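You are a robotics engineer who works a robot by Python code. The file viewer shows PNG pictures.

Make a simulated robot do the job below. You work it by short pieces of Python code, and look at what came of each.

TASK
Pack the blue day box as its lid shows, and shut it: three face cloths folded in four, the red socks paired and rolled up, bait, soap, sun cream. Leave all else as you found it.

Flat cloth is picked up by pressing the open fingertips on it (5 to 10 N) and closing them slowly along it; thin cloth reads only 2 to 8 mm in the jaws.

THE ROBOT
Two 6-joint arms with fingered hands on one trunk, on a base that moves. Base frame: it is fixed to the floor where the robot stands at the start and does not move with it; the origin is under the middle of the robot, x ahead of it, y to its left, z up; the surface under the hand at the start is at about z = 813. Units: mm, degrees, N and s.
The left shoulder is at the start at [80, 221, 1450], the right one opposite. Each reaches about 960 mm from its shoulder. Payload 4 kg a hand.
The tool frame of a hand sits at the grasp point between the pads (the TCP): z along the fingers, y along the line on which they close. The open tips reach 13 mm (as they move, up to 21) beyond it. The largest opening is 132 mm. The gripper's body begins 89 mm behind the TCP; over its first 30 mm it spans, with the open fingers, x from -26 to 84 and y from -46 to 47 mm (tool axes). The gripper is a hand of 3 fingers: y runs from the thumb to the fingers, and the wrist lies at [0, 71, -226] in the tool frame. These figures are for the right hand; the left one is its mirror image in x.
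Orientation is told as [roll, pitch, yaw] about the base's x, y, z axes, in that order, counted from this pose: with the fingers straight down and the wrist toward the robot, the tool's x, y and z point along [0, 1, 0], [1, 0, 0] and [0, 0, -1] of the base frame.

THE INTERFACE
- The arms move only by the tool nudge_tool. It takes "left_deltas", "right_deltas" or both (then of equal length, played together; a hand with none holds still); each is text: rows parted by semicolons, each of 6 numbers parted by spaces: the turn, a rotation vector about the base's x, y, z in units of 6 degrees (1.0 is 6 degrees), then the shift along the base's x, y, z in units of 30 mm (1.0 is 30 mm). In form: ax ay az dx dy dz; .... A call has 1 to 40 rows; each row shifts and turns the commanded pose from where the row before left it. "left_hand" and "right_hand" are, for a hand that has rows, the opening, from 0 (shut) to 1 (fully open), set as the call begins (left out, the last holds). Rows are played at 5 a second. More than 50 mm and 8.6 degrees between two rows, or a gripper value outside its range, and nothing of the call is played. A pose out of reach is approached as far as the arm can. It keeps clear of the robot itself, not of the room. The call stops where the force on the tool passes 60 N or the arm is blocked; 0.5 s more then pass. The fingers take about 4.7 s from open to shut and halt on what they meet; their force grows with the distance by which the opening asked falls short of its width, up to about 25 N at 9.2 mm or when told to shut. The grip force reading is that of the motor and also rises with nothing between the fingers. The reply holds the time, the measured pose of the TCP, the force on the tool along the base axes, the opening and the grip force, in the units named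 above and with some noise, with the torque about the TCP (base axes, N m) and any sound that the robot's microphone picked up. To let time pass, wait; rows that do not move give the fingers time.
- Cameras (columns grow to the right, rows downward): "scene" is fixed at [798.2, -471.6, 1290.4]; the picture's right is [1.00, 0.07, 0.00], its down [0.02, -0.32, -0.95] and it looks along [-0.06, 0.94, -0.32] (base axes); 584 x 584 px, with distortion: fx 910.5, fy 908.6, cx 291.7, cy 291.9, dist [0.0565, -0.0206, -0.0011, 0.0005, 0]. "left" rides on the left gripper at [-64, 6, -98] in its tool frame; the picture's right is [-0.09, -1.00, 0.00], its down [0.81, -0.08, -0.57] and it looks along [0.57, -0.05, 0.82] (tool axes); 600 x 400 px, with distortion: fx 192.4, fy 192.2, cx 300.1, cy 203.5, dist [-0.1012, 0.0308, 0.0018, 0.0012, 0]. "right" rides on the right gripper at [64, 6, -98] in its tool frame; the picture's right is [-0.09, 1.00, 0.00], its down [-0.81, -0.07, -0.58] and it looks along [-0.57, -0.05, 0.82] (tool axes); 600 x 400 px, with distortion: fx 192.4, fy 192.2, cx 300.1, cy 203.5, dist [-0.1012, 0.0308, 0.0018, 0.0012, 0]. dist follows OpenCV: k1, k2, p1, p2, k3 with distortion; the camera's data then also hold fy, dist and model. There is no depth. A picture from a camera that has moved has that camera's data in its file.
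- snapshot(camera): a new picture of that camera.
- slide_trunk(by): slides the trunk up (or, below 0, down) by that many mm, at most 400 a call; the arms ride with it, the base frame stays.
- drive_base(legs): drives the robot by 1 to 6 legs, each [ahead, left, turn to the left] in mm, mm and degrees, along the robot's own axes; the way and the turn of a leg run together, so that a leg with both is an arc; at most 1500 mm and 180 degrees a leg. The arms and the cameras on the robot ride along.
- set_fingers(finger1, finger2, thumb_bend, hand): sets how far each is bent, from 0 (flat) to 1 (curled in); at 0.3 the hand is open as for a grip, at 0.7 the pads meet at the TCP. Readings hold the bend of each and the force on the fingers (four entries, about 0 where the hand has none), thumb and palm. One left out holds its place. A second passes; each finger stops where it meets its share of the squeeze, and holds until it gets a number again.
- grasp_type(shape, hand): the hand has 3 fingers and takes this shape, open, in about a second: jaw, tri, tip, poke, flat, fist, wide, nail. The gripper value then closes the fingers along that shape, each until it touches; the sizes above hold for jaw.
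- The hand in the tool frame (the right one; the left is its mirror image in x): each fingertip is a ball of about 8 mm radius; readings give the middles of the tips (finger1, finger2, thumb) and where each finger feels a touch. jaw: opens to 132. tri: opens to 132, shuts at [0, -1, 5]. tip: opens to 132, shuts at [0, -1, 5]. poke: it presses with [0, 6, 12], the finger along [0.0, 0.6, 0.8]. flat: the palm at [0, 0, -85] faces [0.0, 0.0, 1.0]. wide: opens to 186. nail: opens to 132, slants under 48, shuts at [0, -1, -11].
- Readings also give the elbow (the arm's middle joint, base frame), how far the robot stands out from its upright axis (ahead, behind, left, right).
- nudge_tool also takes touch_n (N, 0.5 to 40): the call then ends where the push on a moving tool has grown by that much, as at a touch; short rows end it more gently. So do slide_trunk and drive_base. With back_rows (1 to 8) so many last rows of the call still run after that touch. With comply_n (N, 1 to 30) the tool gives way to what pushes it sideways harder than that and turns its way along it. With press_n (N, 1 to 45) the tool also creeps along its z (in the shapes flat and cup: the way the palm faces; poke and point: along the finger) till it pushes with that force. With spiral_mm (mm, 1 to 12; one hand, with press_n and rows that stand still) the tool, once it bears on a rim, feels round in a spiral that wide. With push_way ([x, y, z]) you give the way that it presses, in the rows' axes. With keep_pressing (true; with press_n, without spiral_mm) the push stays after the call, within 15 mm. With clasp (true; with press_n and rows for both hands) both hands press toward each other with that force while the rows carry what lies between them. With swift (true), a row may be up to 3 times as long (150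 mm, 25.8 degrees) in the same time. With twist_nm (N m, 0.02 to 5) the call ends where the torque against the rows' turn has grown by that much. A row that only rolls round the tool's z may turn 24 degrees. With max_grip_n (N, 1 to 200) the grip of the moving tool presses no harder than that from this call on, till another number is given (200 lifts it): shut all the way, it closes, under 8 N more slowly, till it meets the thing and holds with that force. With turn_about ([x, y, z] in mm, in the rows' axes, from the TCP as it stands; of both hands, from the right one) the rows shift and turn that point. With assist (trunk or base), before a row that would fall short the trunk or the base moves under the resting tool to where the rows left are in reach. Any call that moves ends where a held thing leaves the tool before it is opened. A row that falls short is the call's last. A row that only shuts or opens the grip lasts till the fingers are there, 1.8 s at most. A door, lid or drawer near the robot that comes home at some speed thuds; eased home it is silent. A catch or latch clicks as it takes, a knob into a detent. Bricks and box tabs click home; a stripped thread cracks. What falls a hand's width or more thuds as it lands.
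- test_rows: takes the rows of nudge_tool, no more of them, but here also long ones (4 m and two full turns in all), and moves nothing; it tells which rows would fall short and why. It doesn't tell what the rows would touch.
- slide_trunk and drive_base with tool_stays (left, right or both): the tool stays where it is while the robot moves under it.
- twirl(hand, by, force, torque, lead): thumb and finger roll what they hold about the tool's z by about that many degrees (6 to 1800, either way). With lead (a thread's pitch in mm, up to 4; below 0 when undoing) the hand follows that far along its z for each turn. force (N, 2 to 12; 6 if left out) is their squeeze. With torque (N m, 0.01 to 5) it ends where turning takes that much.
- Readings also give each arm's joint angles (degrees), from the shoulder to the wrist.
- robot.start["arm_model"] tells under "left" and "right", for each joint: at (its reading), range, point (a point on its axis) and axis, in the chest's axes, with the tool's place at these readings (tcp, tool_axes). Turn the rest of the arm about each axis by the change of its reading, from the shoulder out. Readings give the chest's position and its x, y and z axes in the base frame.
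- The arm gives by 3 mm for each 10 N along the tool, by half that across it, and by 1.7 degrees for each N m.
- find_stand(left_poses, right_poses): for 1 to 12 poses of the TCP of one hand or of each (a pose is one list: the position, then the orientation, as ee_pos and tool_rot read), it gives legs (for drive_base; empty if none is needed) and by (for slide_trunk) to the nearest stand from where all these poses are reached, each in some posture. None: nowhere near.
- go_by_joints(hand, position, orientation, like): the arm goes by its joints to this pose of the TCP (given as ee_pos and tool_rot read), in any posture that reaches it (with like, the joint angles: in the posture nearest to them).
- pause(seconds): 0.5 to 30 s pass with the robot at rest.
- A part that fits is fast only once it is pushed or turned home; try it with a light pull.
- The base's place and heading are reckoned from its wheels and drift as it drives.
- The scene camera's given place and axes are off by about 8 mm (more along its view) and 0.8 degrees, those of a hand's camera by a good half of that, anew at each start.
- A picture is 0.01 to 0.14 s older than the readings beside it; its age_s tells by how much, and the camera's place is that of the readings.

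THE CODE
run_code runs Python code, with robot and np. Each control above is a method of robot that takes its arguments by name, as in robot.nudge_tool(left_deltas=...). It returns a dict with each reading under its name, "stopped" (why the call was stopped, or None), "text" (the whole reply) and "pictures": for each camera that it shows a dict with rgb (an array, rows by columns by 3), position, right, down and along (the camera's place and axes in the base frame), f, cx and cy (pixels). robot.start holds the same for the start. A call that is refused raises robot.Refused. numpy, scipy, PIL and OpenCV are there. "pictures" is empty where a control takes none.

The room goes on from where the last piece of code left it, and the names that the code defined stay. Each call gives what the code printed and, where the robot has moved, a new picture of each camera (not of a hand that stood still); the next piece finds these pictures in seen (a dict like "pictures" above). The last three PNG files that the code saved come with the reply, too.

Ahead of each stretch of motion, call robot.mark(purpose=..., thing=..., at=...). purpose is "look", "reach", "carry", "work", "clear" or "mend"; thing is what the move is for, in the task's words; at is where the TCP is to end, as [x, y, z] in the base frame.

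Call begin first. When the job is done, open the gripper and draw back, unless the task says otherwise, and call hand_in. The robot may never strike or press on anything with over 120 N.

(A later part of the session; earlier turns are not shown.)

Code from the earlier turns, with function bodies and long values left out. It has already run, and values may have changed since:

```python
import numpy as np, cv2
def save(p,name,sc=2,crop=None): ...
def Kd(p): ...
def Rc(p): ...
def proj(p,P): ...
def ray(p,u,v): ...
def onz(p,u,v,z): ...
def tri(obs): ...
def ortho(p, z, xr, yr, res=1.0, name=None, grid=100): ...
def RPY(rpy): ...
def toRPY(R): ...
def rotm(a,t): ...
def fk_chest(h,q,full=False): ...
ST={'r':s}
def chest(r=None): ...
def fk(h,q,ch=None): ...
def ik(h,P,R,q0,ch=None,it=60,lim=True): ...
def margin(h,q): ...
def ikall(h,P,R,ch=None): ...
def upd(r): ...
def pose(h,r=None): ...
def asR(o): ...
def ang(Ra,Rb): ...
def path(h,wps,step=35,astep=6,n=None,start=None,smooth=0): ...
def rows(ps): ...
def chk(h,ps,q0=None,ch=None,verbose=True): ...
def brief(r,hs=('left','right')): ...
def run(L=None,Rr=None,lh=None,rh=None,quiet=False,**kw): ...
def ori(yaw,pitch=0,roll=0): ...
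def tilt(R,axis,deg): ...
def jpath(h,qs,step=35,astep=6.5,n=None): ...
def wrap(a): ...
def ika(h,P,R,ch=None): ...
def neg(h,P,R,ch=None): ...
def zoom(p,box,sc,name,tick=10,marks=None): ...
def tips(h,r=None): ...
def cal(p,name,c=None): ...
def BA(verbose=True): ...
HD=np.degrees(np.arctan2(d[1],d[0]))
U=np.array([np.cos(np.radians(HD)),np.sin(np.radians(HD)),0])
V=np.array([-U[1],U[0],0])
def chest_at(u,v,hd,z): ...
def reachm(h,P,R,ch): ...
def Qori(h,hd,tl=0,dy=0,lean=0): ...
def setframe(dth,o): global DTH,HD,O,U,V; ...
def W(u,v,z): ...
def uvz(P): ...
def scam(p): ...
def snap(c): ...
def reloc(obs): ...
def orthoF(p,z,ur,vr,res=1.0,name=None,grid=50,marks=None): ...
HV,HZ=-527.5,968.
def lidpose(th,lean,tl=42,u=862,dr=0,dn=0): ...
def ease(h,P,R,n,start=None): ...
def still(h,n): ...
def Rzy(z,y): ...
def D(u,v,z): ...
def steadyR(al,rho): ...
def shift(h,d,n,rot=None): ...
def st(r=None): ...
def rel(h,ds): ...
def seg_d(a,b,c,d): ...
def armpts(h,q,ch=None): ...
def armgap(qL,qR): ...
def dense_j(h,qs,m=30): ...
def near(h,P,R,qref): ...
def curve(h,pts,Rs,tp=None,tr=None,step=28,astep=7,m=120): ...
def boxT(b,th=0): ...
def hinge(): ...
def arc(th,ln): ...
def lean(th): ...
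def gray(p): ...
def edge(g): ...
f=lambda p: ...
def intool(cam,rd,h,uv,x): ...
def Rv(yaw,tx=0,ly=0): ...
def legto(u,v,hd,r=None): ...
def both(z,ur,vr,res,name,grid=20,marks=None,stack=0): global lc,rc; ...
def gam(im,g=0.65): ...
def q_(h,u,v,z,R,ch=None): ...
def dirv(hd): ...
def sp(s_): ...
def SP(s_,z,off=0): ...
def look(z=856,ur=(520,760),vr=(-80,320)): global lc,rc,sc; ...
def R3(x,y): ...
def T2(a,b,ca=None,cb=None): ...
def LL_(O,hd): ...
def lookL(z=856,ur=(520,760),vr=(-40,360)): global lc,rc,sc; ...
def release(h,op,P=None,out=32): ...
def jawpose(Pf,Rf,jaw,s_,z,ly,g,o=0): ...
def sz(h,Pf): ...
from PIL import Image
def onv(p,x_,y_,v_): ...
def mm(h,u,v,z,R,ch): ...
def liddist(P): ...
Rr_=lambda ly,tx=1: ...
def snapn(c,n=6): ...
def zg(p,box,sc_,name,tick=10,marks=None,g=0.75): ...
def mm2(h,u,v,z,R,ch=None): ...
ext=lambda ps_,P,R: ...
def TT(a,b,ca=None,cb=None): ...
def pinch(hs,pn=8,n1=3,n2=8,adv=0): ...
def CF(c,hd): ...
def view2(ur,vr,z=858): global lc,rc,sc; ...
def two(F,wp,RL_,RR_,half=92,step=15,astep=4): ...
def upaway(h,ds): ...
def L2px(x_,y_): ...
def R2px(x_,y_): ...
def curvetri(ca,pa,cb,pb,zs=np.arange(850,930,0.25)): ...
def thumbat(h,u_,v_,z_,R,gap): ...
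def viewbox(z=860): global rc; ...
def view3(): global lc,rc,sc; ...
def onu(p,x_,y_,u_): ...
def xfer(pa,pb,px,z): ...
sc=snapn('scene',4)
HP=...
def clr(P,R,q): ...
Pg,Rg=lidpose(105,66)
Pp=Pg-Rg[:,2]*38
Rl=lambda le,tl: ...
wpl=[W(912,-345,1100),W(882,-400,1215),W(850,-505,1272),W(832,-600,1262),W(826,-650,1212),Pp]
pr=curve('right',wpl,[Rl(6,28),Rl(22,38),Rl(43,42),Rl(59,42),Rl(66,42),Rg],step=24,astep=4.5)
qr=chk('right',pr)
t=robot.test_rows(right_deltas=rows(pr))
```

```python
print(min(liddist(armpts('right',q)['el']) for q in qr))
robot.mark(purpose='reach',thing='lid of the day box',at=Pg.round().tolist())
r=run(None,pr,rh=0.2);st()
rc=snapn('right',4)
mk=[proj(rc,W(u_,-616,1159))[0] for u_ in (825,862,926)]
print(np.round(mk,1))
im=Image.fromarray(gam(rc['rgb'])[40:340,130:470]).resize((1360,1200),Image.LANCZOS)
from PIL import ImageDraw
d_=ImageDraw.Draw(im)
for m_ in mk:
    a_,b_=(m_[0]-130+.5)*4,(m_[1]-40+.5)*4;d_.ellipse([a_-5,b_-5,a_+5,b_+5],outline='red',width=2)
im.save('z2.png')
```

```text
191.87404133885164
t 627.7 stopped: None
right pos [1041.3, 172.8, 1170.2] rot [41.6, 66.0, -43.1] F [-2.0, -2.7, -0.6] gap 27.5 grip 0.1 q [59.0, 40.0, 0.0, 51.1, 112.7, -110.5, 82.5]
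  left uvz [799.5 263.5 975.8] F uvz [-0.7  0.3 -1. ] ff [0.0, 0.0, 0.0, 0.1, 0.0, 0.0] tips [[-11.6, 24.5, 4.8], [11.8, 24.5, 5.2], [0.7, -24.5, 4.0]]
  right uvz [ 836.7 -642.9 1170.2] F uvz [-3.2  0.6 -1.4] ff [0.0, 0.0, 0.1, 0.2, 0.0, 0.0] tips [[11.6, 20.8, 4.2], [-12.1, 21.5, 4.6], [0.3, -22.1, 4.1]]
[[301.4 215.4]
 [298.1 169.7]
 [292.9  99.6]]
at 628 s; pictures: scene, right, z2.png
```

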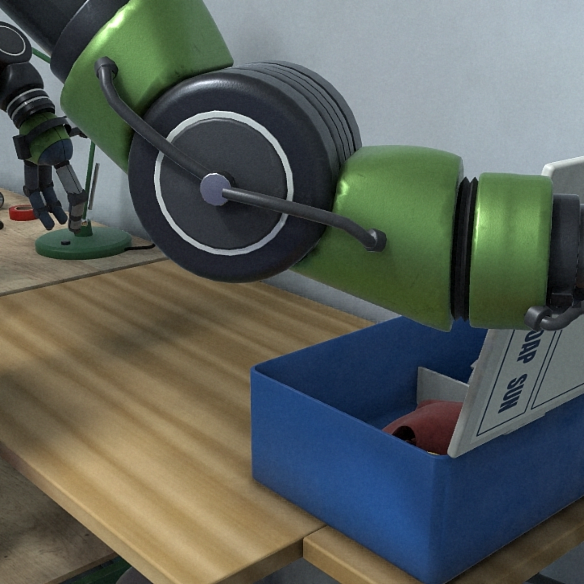

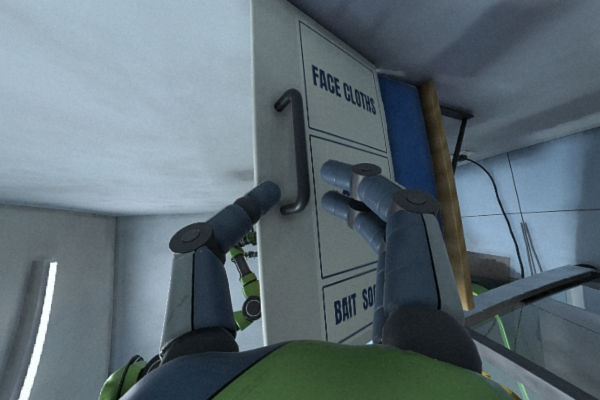

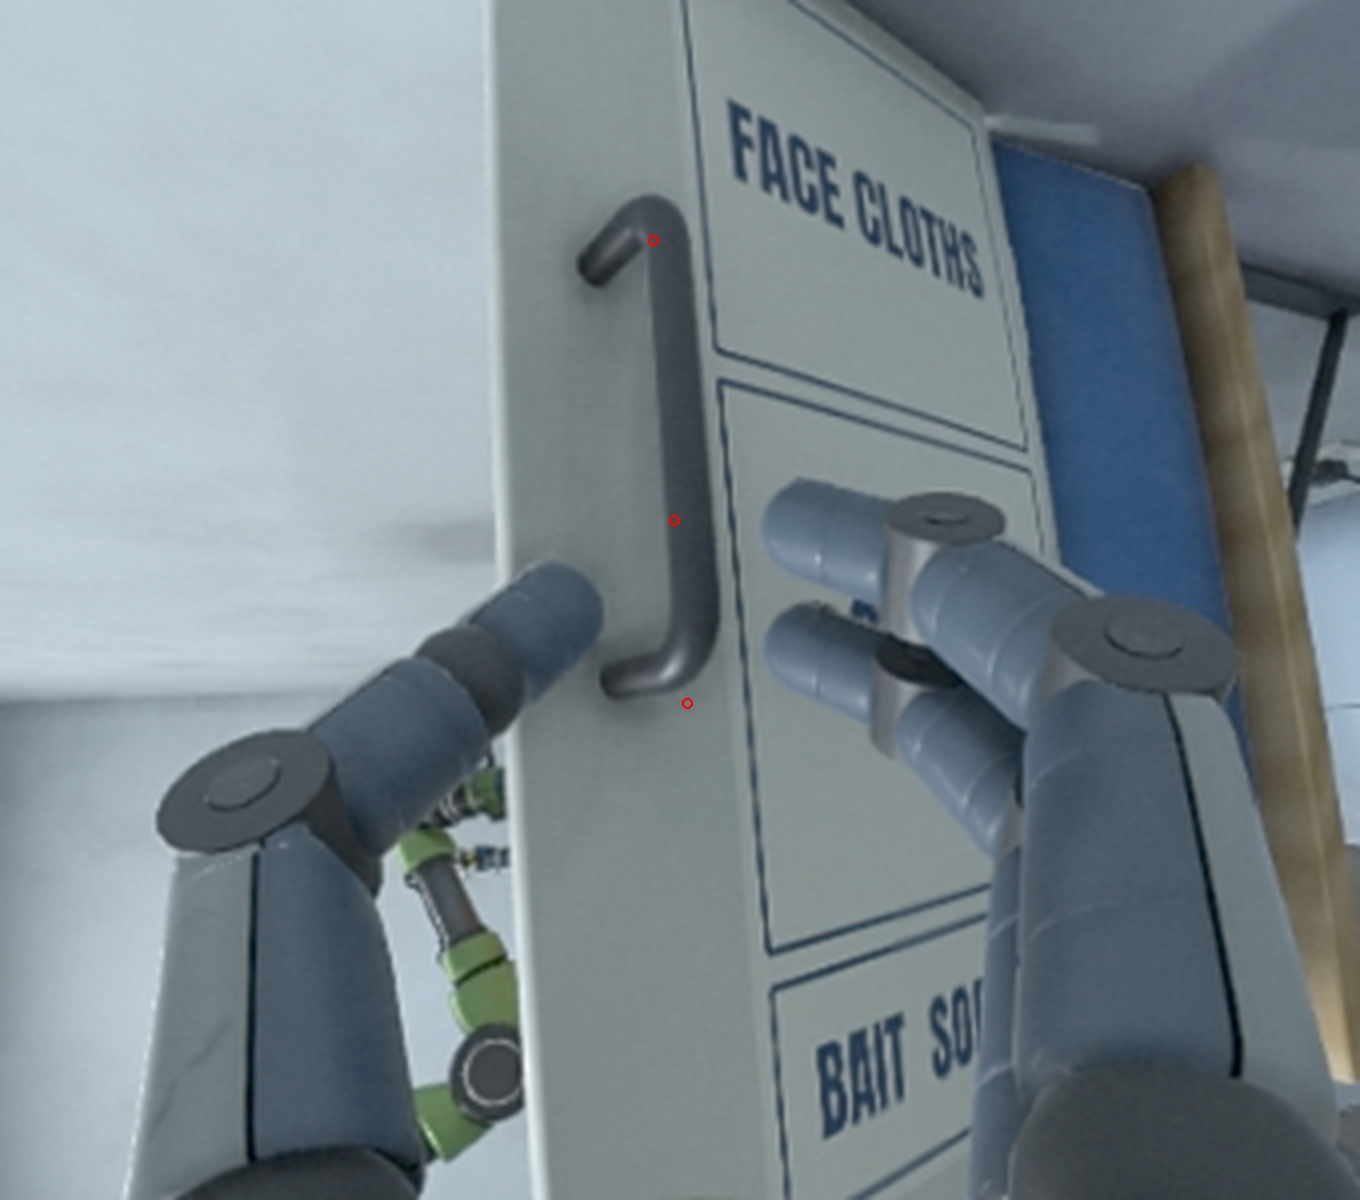

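```python
Pg,Rg=lidpose(105.5,66,u=866,dr=-1.5,dn=-1)
P,R=pose('right')
pr=path('right',[(Pg,Rg)],step=8)
qr=chk('right',pr)
r=run(None,pr,quiet=True);st()
r=run(None,still('right',5),rh=0.0,max_grip_n=10);st()
rc=snapn('right',3);zg(rc,(180,60,440,280),4.5,'z2.png',tick=20)
```

```text
right n 6 err 0.0 margin 4.7 maxdj 1.1 end q [  54.9   39.9    0.    48.8  111.3 -107.6   78.5]
  left uvz [799.4 263.4 975.8] F uvz [-0.8  0.1 -0.9] ff [0.1, 0.0, 0.1, 0.0, 0.0, 0.1] tips [[-11.6, 24.5, 4.8], [11.8, 24.5, 5.2], [0.7, -24.5, 4.0]]
  right uvz [ 866.2 -616.9 1156.6] F uvz [-4.2 -0.3 -2.9] ff [0.0, 0.0, 0.0, 0.1, 0.4, 0.0] tips [[11.6, 20.8, 4.2], [-12.1, 21.5, 4.6], [0.3, -22.1, 4.1]]
t 632.0 stopped: None
right pos [1041.2, 214.1, 1156.0] rot [41.1, 66.0, -43.6] F [-3.3, -2.9, -1.3] gap 0.0 grip 9.4 q [55.2, 39.2, 0.0, 50.3, 111.6, -107.5, 79.4]
  left uvz [799.5 263.7 975.7] F uvz [-0.7  0.3 -0.7] ff [0.0, 0.1, 0.0, 0.1, 0.0, 0.0] tips [[-11.6, 24.5, 4.8], [11.8, 24.5, 5.2], [0.7, -24.5, 4.0]]
  right uvz [ 867.  -614.7 1156. ] F uvz [-4.2  1.4 -2.1] ff [5.0, 0.0, 0.1, 0.0, 6.2, 0.0] tips [[11.8, 8.5, 5.3], [-12.4, 1.9, 3.7], [-0.9, -5.7, 2.8]]
at 632 s; pictures: scene, right, z2.png
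```

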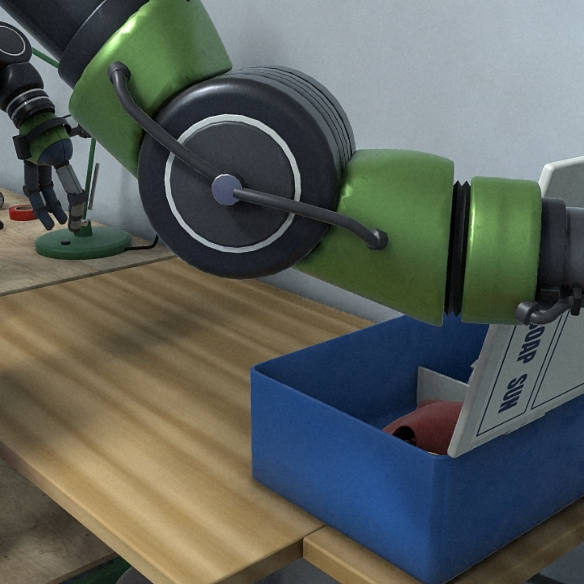

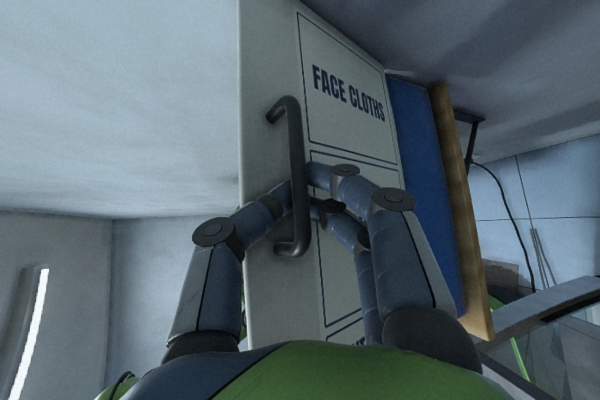

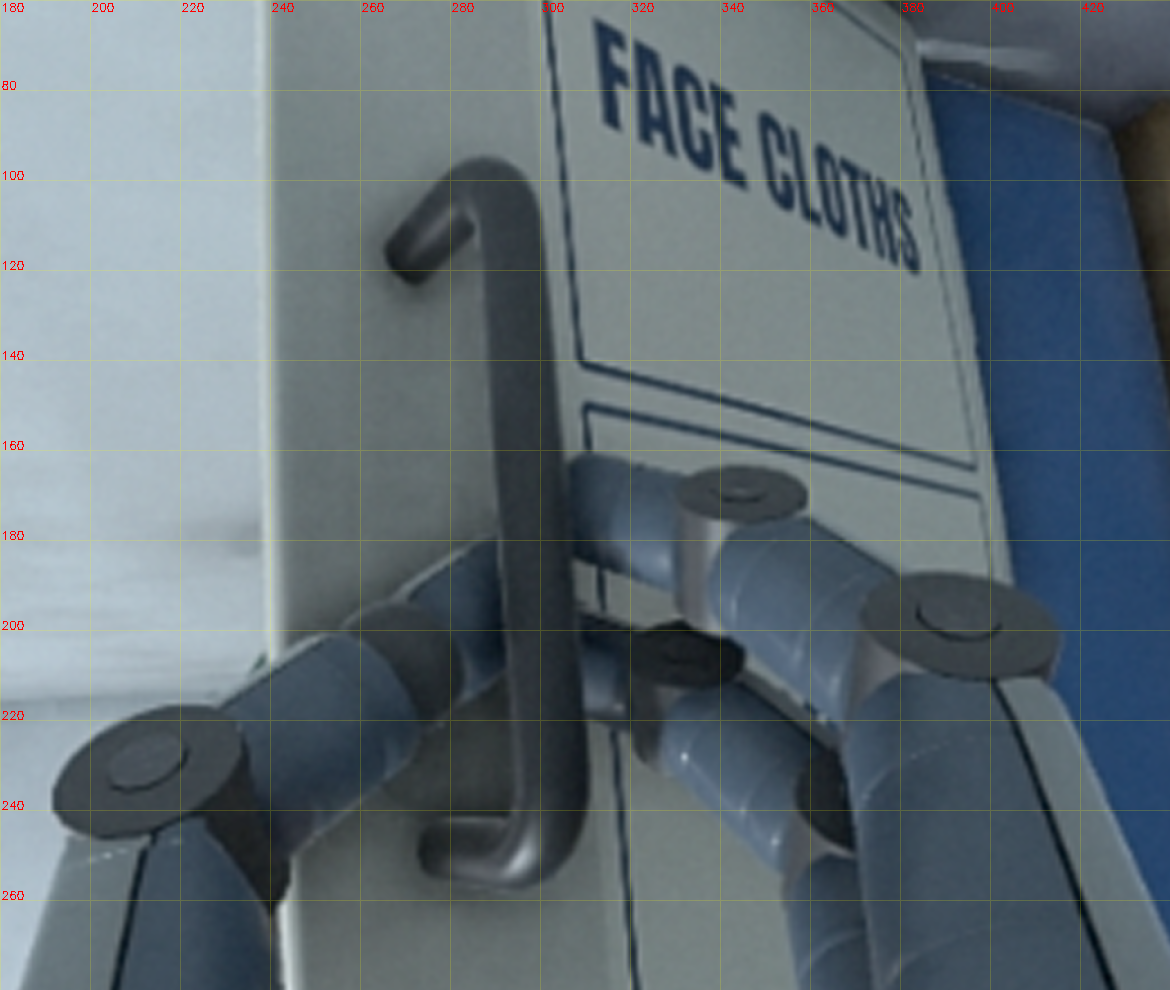

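```python
sc=snapn('scene',4);zg(sc,(420,140,584,480),4,'z3.png',tick=20)
for px in [(547,166),(454,452),(252,368)]:
    print(px,[np.round(onu(sc,*px,u_),0).tolist() for u_ in (676,684)])
from scipy.optimize import least_squares
obs=[((290.5,101),(934,)),((304,250),(833,))]
def res(p_):
    u0,v_,z_=p_
    a=proj(rc,W(u0+101,v_,z_))[0];b=proj(rc,W(u0,v_,z_))[0]
    return np.r_[a-(291.5,97),b-(305,255)]
s_=least_squares(res,[833,-620,1158]);print(s_.x,s_.fun)
P,R=pose('right');print('bar in tool',R.T@(W(867,*s_.x[1:])-P))
print('r,ang',np.hypot(s_.x[1]-HV,s_.x[2]-HZ),np.degrees(np.arctan2(s_.x[2]-HZ,s_.x[1]-HV)))
```

```text
(547, 166) [[676.0, -600.0, 1192.0], [684.0, -594.0, 1190.0]]
(454, 452) [[676.0, -545.0, 976.0], [684.0, -539.0, 970.0]]
(252, 368) [[676.0, -315.0, 967.0], [684.0, -306.0, 962.0]]
[ 830.  -622.6 1158.6] [ 0.7 -0.1 -0.6  0. ]
bar in tool [ 5.5  0.8 -6.1]
r,ang 213.00274952054778 116.52481007683477
at 632 s; pictures: z3.png
```

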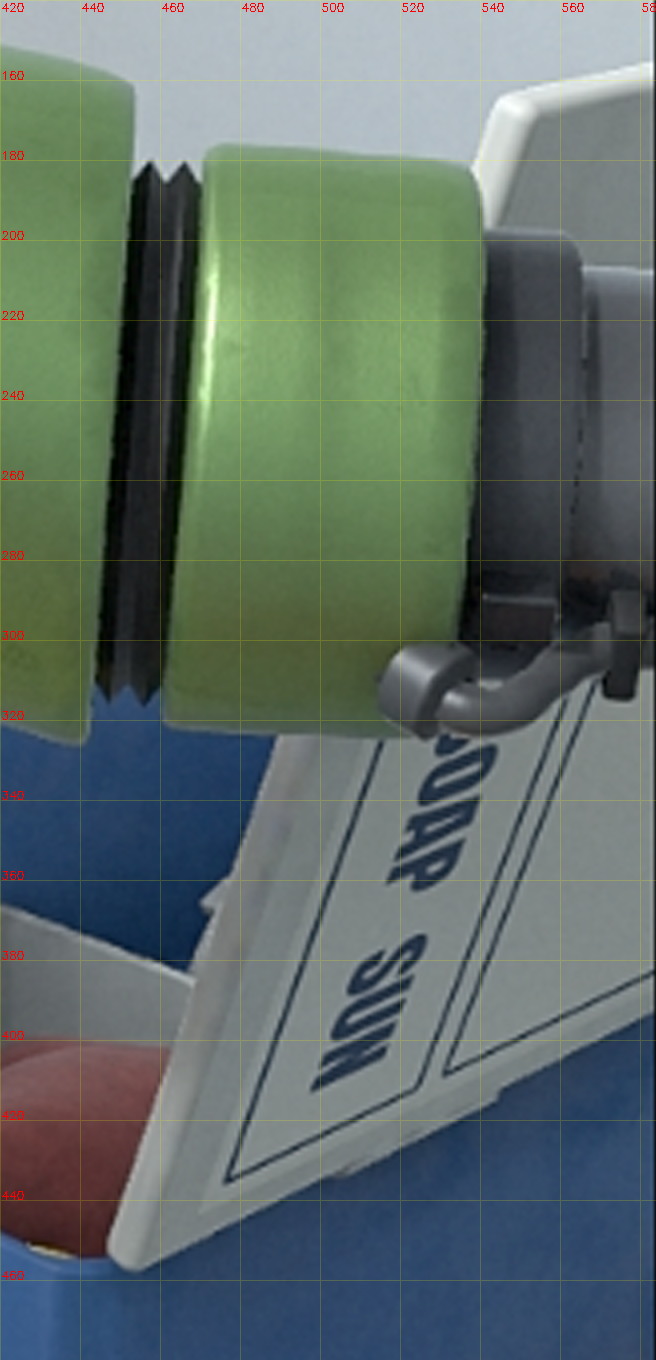

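```python
P,R=pose('right')
bar0=W(867,-622.6,1158.6);bt=R.T@(bar0-P)
hv2,hz2=-530.,968.
rb=np.hypot(-622.6-hv2,1158.6-hz2);ph0=np.degrees(np.arctan2(1158.6-hz2,-622.6-hv2));print(rb,ph0)
def shutpose(th):
    ph=th+9.8
    le=np.interp(th,[0,8,30,60,90,ph0-9.8],[0,0,12,33,53,66]);tl=np.interp(th,[0,10,60,110],[22,22,42,42])
    R_=rotm(U,le)@rotm(-V,tl)@ori(HD-90)
    b_=W(867,hv2+rb*np.cos(np.radians(ph)),hz2+rb*np.sin(np.radians(ph)))
    return b_-R_@bt,R_
print(uvz(shutpose(ph0-9.8)[0]),uvz(P),ang(shutpose(ph0-9.8)[1],R))
ths=np.r_[ph0-9.8-np.array([1.5,4,7.5]),np.arange(94,49,-4.5)]
pr=[(P,R)]+[shutpose(t_) for t_ in ths]
qr=chk('right',pr)
chk('right',[shutpose(t_) for t_ in np.arange(50,-1,-5)],q0=qr[-1])
robot.mark(purpose='work',thing='lid of the day box',at=shutpose(0)[0].round().tolist())
r=run(None,pr);st()
```

```text
211.90356297146107 115.91206718831113
[ 867.  -614.7 1156. ] [ 867.  -614.7 1156. ] 0.36614819967144596
right n 13 err 0.0 margin 7.7 maxdj 6.8 end q [ 36.7  18.    0.  103.2  81.1 -99.4  85.2]
right n 10 err 0.0 margin 13.3 maxdj 4.6 end q [ 12.5  12.5   0.   99.5  43.  -95.7  83.7]
t 635.2 stopped: None
right pos [906.3, 337.8, 1152.1] rot [39.7, 28.8, -42.7] F [0.5, -4.5, -6.9] gap 0.0 grip 9.7 q [37.5, 17.6, 0.0, 104.1, 82.0, -99.7, 85.5]
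  left uvz [799.8 263.4 975.6] F uvz [-1.   0.3 -0.7] ff [0.0, 0.0, 0.1, 0.0, 0.1, 0.0] tips [[-11.6, 24.5, 4.8], [11.8, 24.5, 5.2], [0.7, -24.5, 4.0]]
  right uvz [ 866.2 -431.7 1152.1] F uvz [-2.8 -2.4 -7.7] ff [6.4, 0.0, 0.0, 0.0, 5.7, 0.0] tips [[11.7, 9.4, 4.7], [-12.4, 1.9, 3.7], [-0.9, -5.7, 2.8]]
at 635 s; pictures: scene, right
```

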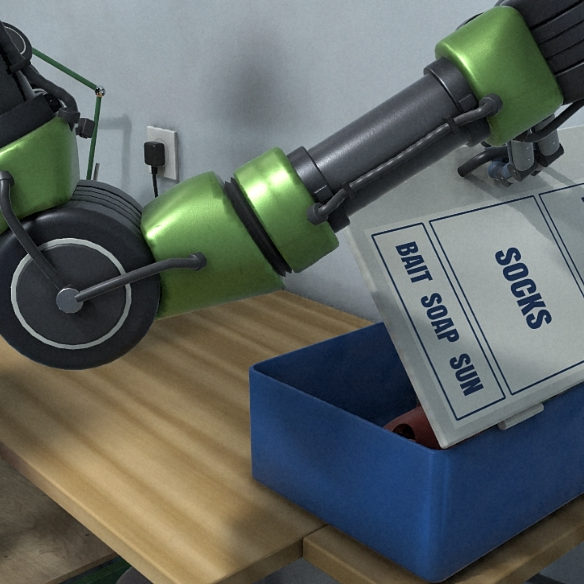

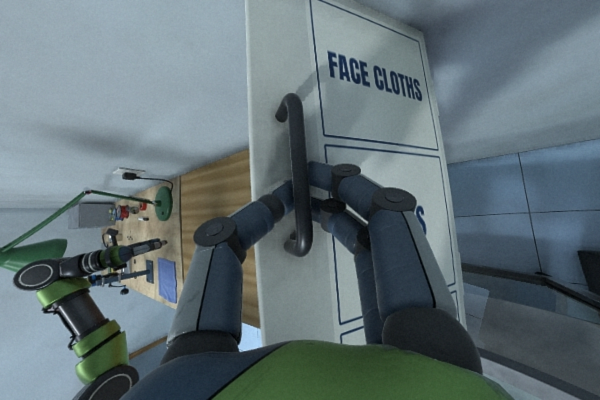

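```python
rb=209.0
P,R=pose('right')
ths=[51,47.5,43.5,39.5,35.5,31.5,27.5,23.5,19.5,16,13]
pr=[(P,R)]+[shutpose(t_) for t_ in ths]
qr=chk('right',pr)
r=run(None,pr);st()
```

```text
right n 11 err 0.0 margin 13.3 maxdj 3.7 end q [  15.7   14.5    0.   103.8   47.4 -100.8   86.4]
t 637.8 stopped: None
right pos [834.8, 401.7, 1042.8] rot [23.3, 2.6, -42.4] F [3.2, -4.5, -3.1] gap 0.0 grip 10.0 q [16.0, 14.1, 0.0, 104.9, 47.8, -101.5, 86.3]
  left uvz [799.6 263.8 975.5] F uvz [-0.6  0.3 -1. ] ff [0.1, 0.0, 0.1, 0.0, 0.0, 0.0] tips [[-11.6, 24.5, 4.8], [11.8, 24.5, 5.2], [0.7, -24.5, 4.0]]
  right uvz [ 864.5 -335.8 1042.8] F uvz [-1.  -4.4 -3.9] ff [5.1, 0.0, 0.0, 0.1, 0.0, 0.0] tips [[12.3, 10.2, 6.3], [-12.4, 1.9, 3.7], [0.1, -4.2, 1.5]]
at 638 s; pictures: scene, right
```

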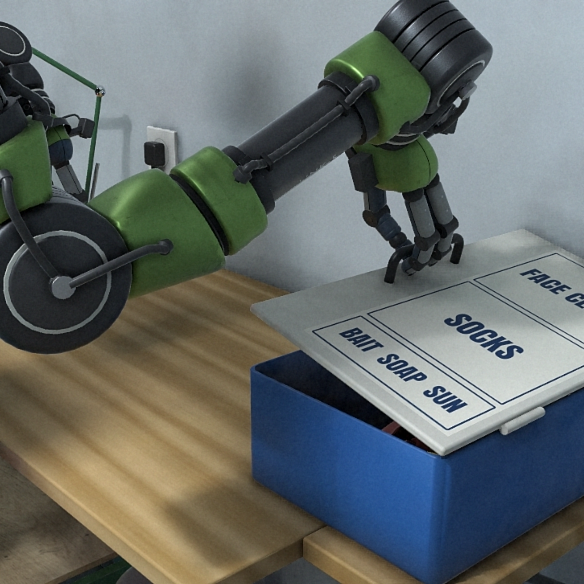

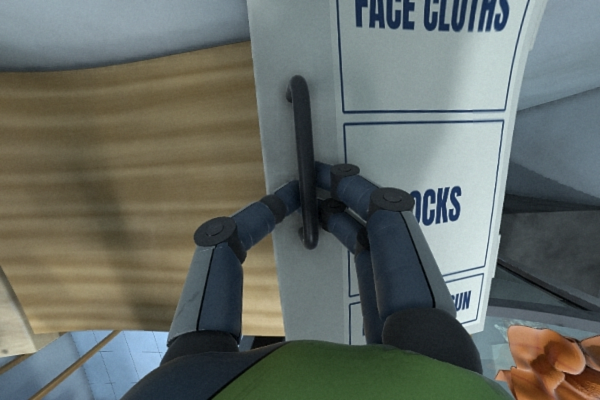

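```python
rb=206.0
P,R=pose('right')
ths=[11,9,7,5.5,4,3,2,1.2,0.6]
pr=[(P,R)]+[shutpose(t_) for t_ in ths]
r=run(None,pr,touch_n=14);st();print(r['text'][:900])
sc=snapn('scene',3);zg(sc,(230,250,584,500),3.6,'z3.png',tick=20)
```

```text
t 640.3 stopped: None
right pos [827.3, 407.7, 1000.3] rot [22.2, 0.0, -42.8] F [3.2, -2.2, 4.0] gap 0.0 grip 9.8 q [13.5, 12.2, 0.0, 100.8, 43.6, -96.7, 83.4]
  left uvz [799.1 264.  975.6] F uvz [-0.6  0.2 -0.8] ff [0.0, 0.0, 0.0, 0.0, 0.0, 0.0] tips [[-11.6, 24.5, 4.8], [11.8, 24.5, 5.2], [0.7, -24.5, 4.0]]
  right uvz [ 863.8 -326.3 1000.3] F uvz [ 0.7 -2.9  3.2] ff [2.8, 9.6, 0.0, 0.0, 0.0, 0.0] tips [[11.8, 6.2, 4.8], [-12.4, 1.9, 3.7], [0.1, -4.2, 1.5]]
time: 640.3
left_ee_pos: [350.0, 761.0, 975.6]
left_tool_rot: [-9.9, -0.1, 141.4]
left_force: [-0.1, 0.9, 1.2]
left_moment: [-0.17, 0.06, -0.03]
left_finger_gap: 32.8
left_grip_force: 0.1
left_shape: jaw
left_bend: [0.6, 0.61, 0.6]
left_finger forces: [0.0, 0.0, 0.0, 0.0, 0.0, 0.0]
left_fingertips: [[-11.6, 24.5, 4.8], [11.8, 24.5, 5.2], [0.7, -24.5, 4.0]]
left_joint angles: [22.0, 18.0, 0.0, 90.7, 43.5, -110.1, 80.3]
left_elbow: [168.0, 452.0, 1126.0]
right_ee_pos: [827.3, 407.7, 1000.3]
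right_tool_rot: [22.2, 0.0, -42.8]
right_force: [3.2, -2.2, 4.0]
right_moment: [0.04, -0.03, 0.04]
right_finger_gap: 0.0
right_grip_force: 9.8
right_shape: jaw
right_bend: [0.71, 0.72, 0.74]
right_finger forces: [2.8, 9.6, 0.0, 0.0, 0.0, 0.0]
right_fingertips: [[11.8, 6.2, 4.8], [-12.4, 1.9, 3.7], [0.1, -4.2, 1.5]]
right_touch: [[11.9, 4.2, -0.7], [-13.2, 0.0, 8.5], -]
right_joint angles: [13.5, 12.2, 0
at 640 s; pictures: scene, right, z3.png
```

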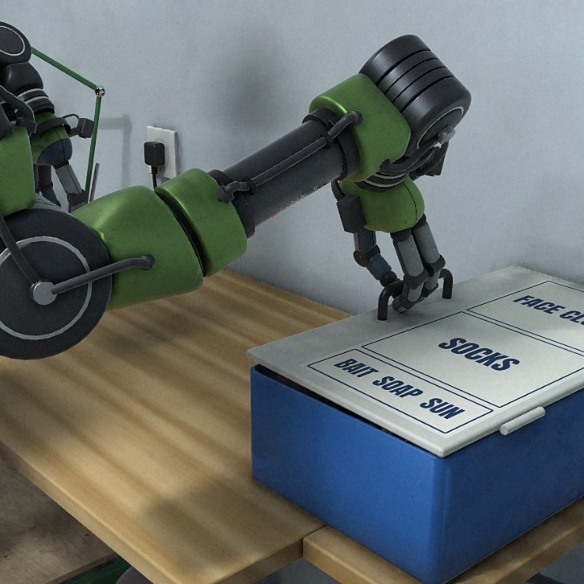

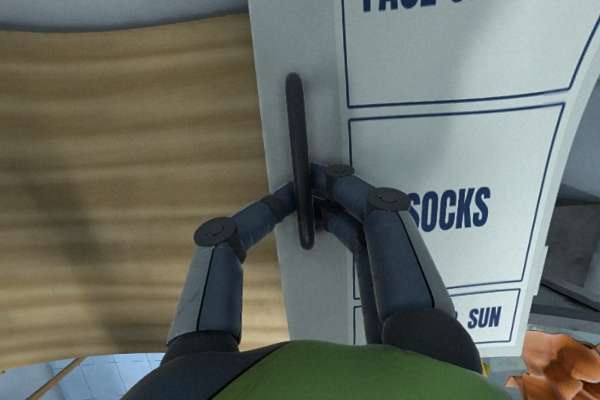

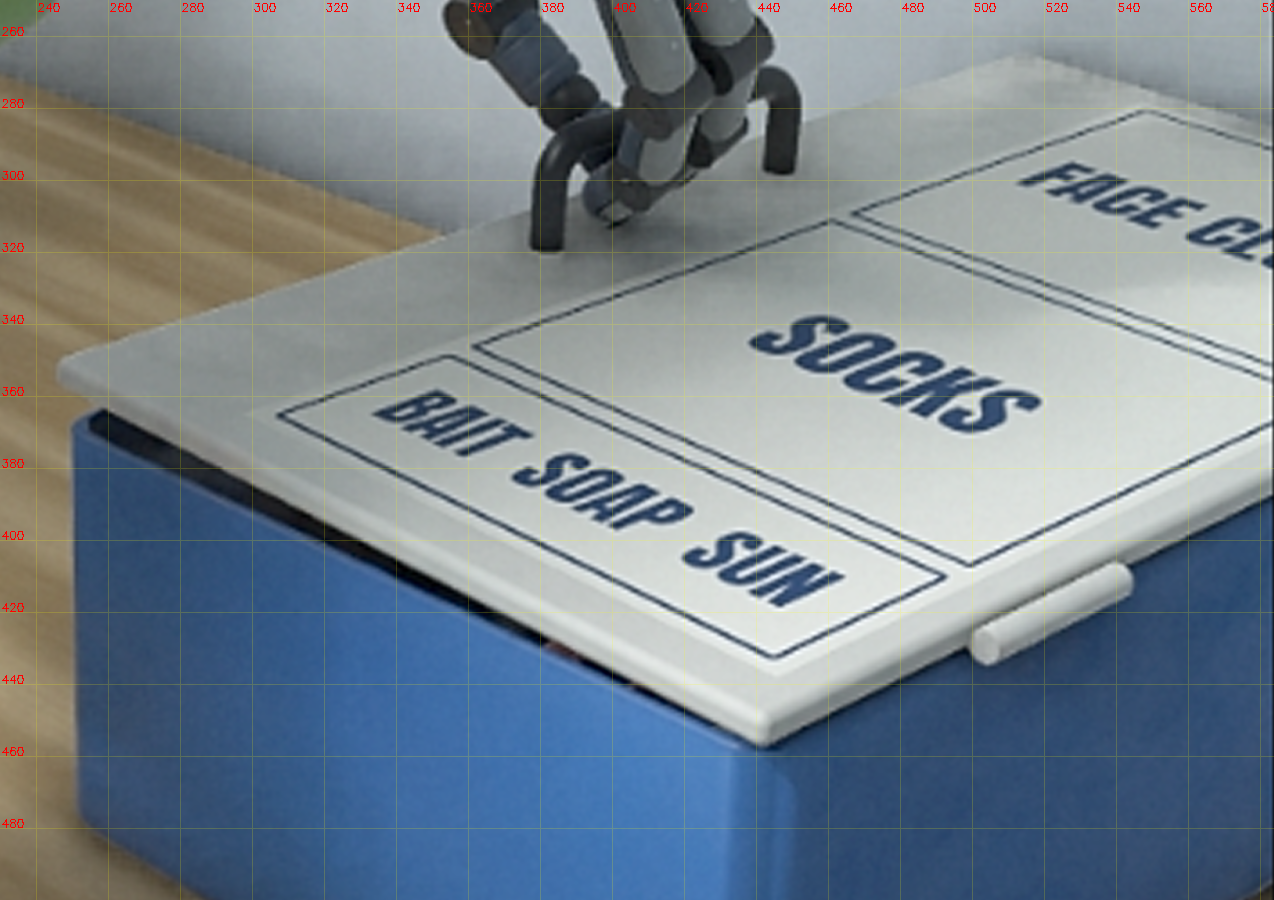

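```python
P,R=pose('right')
pr=shift('right',D(0,0,-13),9)
r=run(None,pr,rh=0.0,max_grip_n=20,touch_n=32);st()
print([l for l in r['text'].split('\n') if not l.startswith('left_')][8:])
sc=snapn('scene',3);zg(sc,(230,250,584,500),3.6,'z3.png',tick=20)
```

```text
t 642.5 stopped: None
right pos [827.2, 408.3, 990.9] rot [22.3, -0.2, -42.7] F [3.6, -0.7, 13.0] gap 0.0 grip 20.1 q [13.4, 11.8, 0.0, 99.6, 43.3, -95.6, 82.2]
  >> heard: click
  left uvz [799.  264.6 975.7] F uvz [-0.8  0.2 -0.9] ff [0.1, 0.1, 0.0, 0.0, 0.0, 0.0] tips [[-11.6, 24.5, 4.8], [11.8, 24.5, 5.2], [0.7, -24.5, 4.0]]
  right uvz [ 864.2 -325.8  990.9] F uvz [ 2.1 -2.1 12.2] ff [0.1, 24.4, 0.1, 0.0, 0.1, 0.1] tips [[12.1, 4.5, 2.6], [-11.8, 0.6, 1.8], [0.0, -2.1, 1.0]]
['right_bend: [0.72, 0.73, 0.74]', 'right_finger forces: [0.1, 24.4, 0.1, 0.0, 0.1, 0.1]', 'right_fingertips: [[12.1, 4.5, 2.6], [-11.8, 0.6, 1.8], [0.0, -2.1, 1.0]]', 'right_touch: [-, [-13.1, -0.8, 8.1], -]', 'right_joint angles: [13.4, 11.8, 0.0, 99.6, 43.3, -95.6, 82.2]', 'right_elbow: [555.0, 96.0, 1111.0]', "right joints allow a turn about the tool's z of: [80.0, -30.0]", 'trunk travel left (down, up): [-723.0, 117.0]', 'robot x, y, heading: [241.9, 106.6, 50.4]', 'stands out: [640.0, 290.0, 460.0, 380.0]', 'chest position: [243.7, 107.3, 1470.4]', 'chest axes: [[0.6353, 0.7723, -0.0017], [-0.7723, 0.6353, -0.0002], [0.0009, 0.0014, 1.0]]', 'heard: click']
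at 642 s; pictures: scene, right, z3.png
```

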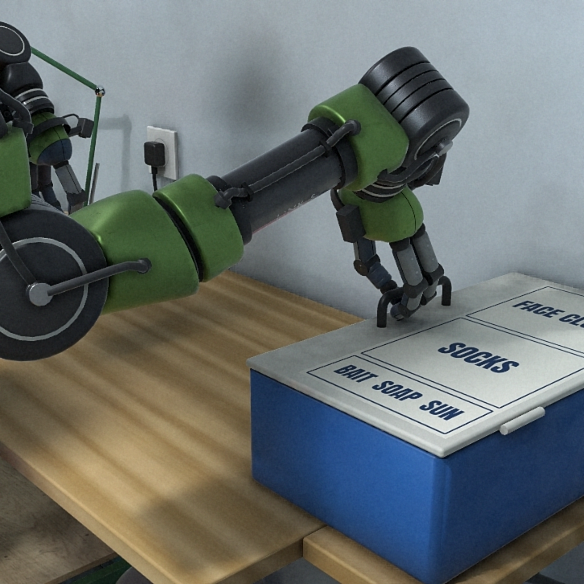

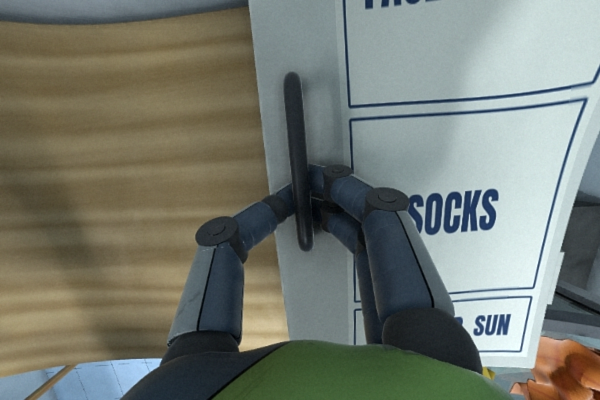

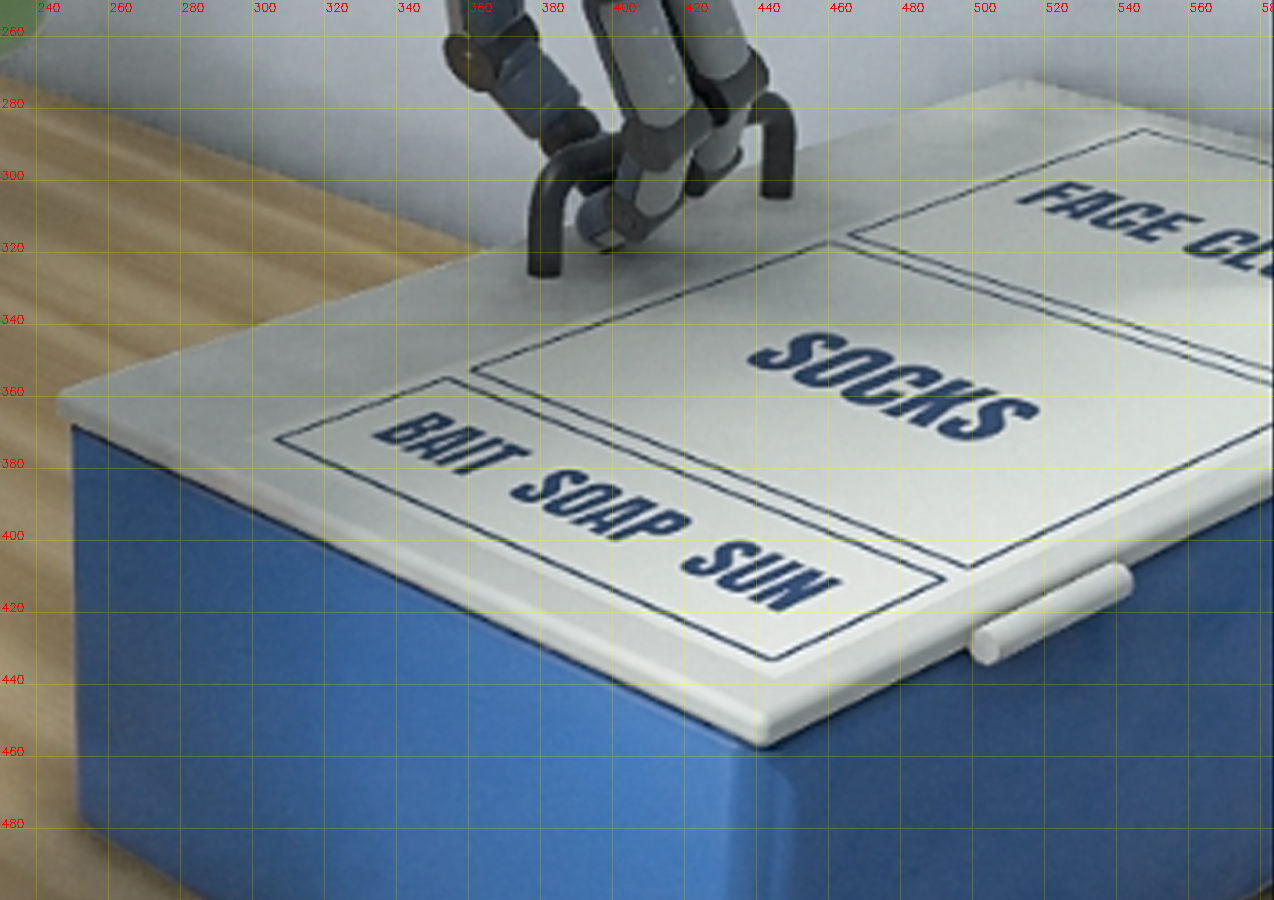

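```python
r=run(None,shift('right',D(0,0,5),3),quiet=True);st()
r=run(None,shift('right',D(0,0,6),6),touch_n=4);st()
sc2=snapn('scene',3);zg(sc2,(230,250,584,500),3.6,'z3.png',tick=20)
```

```text
left uvz [799.5 264.4 975.5] F uvz [-0.7  0.2 -0.7] ff [0.1, 0.0, 0.1, 0.0, 0.0, 0.0] tips [[-11.6, 24.5, 4.8], [11.8, 24.5, 5.2], [0.7, -24.5, 4.0]]
  right uvz [ 864.1 -325.3  991.2] F uvz [ 2.4 -0.5  2.5] ff [7.2, 15.9, 0.1, 0.0, 0.1, 0.1] tips [[11.8, 4.1, 3.8], [-11.7, 0.3, 3.1], [0.0, -2.1, 1.0]]
t 644.9 stopped: None
right pos [827.1, 408.2, 992.7] rot [21.9, 0.1, -42.8] F [0.8, -0.7, -8.2] gap 0.0 grip 19.4 q [13.5, 11.9, 0.0, 100.1, 43.5, -96.1, 82.9]
  left uvz [799.9 264.1 975.6] F uvz [-0.8  0.2 -0.7] ff [0.0, 0.0, 0.1, 0.1, 0.0, 0.0] tips [[-11.6, 24.5, 4.8], [11.8, 24.5, 5.2], [0.7, -24.5, 4.0]]
  right uvz [ 864.1 -325.8  992.7] F uvz [ 0.2 -0.1 -9. ] ff [9.2, 0.0, 0.0, 0.1, 0.0, 0.0] tips [[11.8, 4.1, 3.8], [-11.7, 0.3, 3.1], [0.0, -2.1, 1.0]]
at 645 s; pictures: scene, z3.png
```

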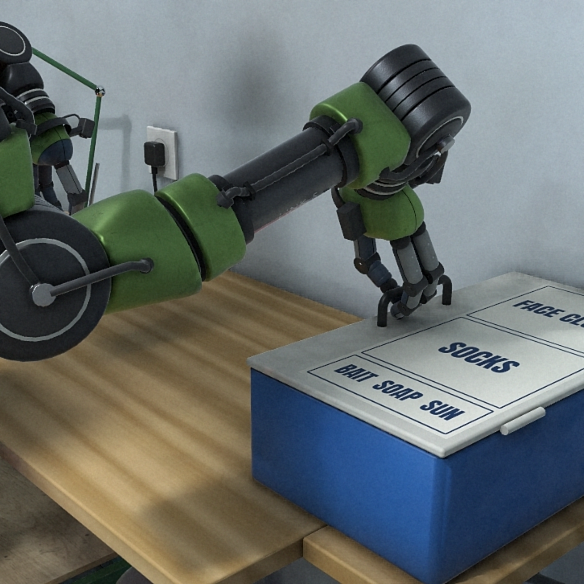

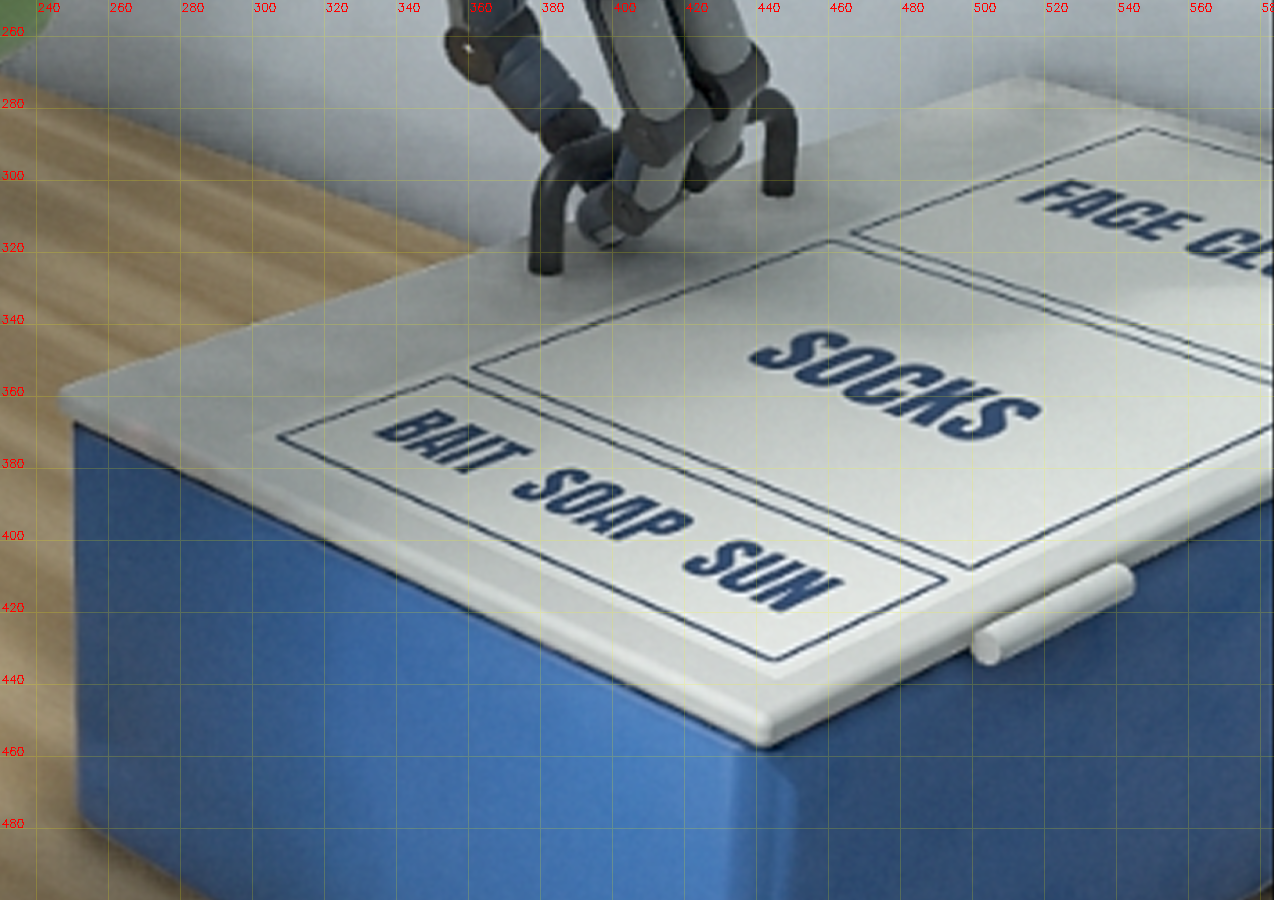

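```python
robot.mark(purpose='clear',thing='lid of the day box',at=W(770,-322,1105).round().tolist())
P,R=pose('right');zt=R[:,2]
pr=[(P,R),(P+D(0,0,-2),R),(P+D(0,0,-2),R),(P+D(0,0,-2),R),(P+D(0,0,-1),R),(P+D(0,0,3),R),(P+D(-1,0,11),R),(P+D(-5,0,23),R)]
pr+=path('right',[(P+D(-18,0,48),Rv(-90,24,0)),(P+D(-45,2,80),Rv(-90,28,0)),(W(770,-322,1100),Rv(-90,34,0))],step=17,start=pr[-1],smooth=1)[1:]
PL,RL=pose('left')
pl=[(PL,RL)]*4+path('left',[(W(760,262,1040),Rv(94,-24,0))],n=len(pr)-5)
ql=chk('left',pl);qr=chk('right',pr)
r=run(pl,pr,lh=0.7,rh=0.7,max_grip_n=200);st()
sc=snapn('scene',4);Image.fromarray(gam(sc['rgb'])).resize((1168,1168),Image.LANCZOS).save('z3.png')
s0=robot.start['pictures']['scene']['rgb'];Image.fromarray(gam(np.concatenate([s0,sc['rgb']],1))).resize((1752,876),Image.LANCZOS).save('z1.png')
```

```text
left n 15 err 0.0 margin 4.1 maxdj 2.3 end q [  26.8    8.6    0.   111.8   49.9 -110.9   77.9]
right n 15 err 0.0 margin 12.8 maxdj 3.7 end q [  16.8   -1.1    0.   131.4   47.8 -102.    86.6]
t 649.3 stopped: None
left pos [324.7, 730.8, 1040.1] rot [-24.3, 0.3, 141.4] F [0.0, 0.7, 2.1] gap 91.8 grip 0.1 q [27.0, 8.0, 0.0, 112.7, 50.3, -110.8, 78.1]
right pos [760.2, 341.4, 1101.4] rot [33.8, -0.1, -42.9] F [-1.1, 0.1, -1.2] gap 91.8 grip 0.1 q [17.0, -1.2, 0.0, 132.1, 47.9, -102.5, 87.0]
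  left uvz [ 759.7  262.1 1040.1] F uvz [-0.7  0.   0.1] ff [0.0, 0.1, 0.0, 0.0, 0.0, 0.1] tips [[-11.5, 55.1, 5.2], [11.7, 54.1, 6.0], [-0.4, -55.5, 3.5]]
  right uvz [ 769.6 -322.  1101.4] F uvz [-0.5  1.9 -2. ] ff [0.1, 0.1, 0.0, 0.0, 0.1, 0.0] tips [[11.0, 53.6, 4.5], [-11.9, 53.7, 5.1], [0.0, -55.7, 4.3]]
at 649 s; pictures: scene, right, left, z3.png, z1.png
```

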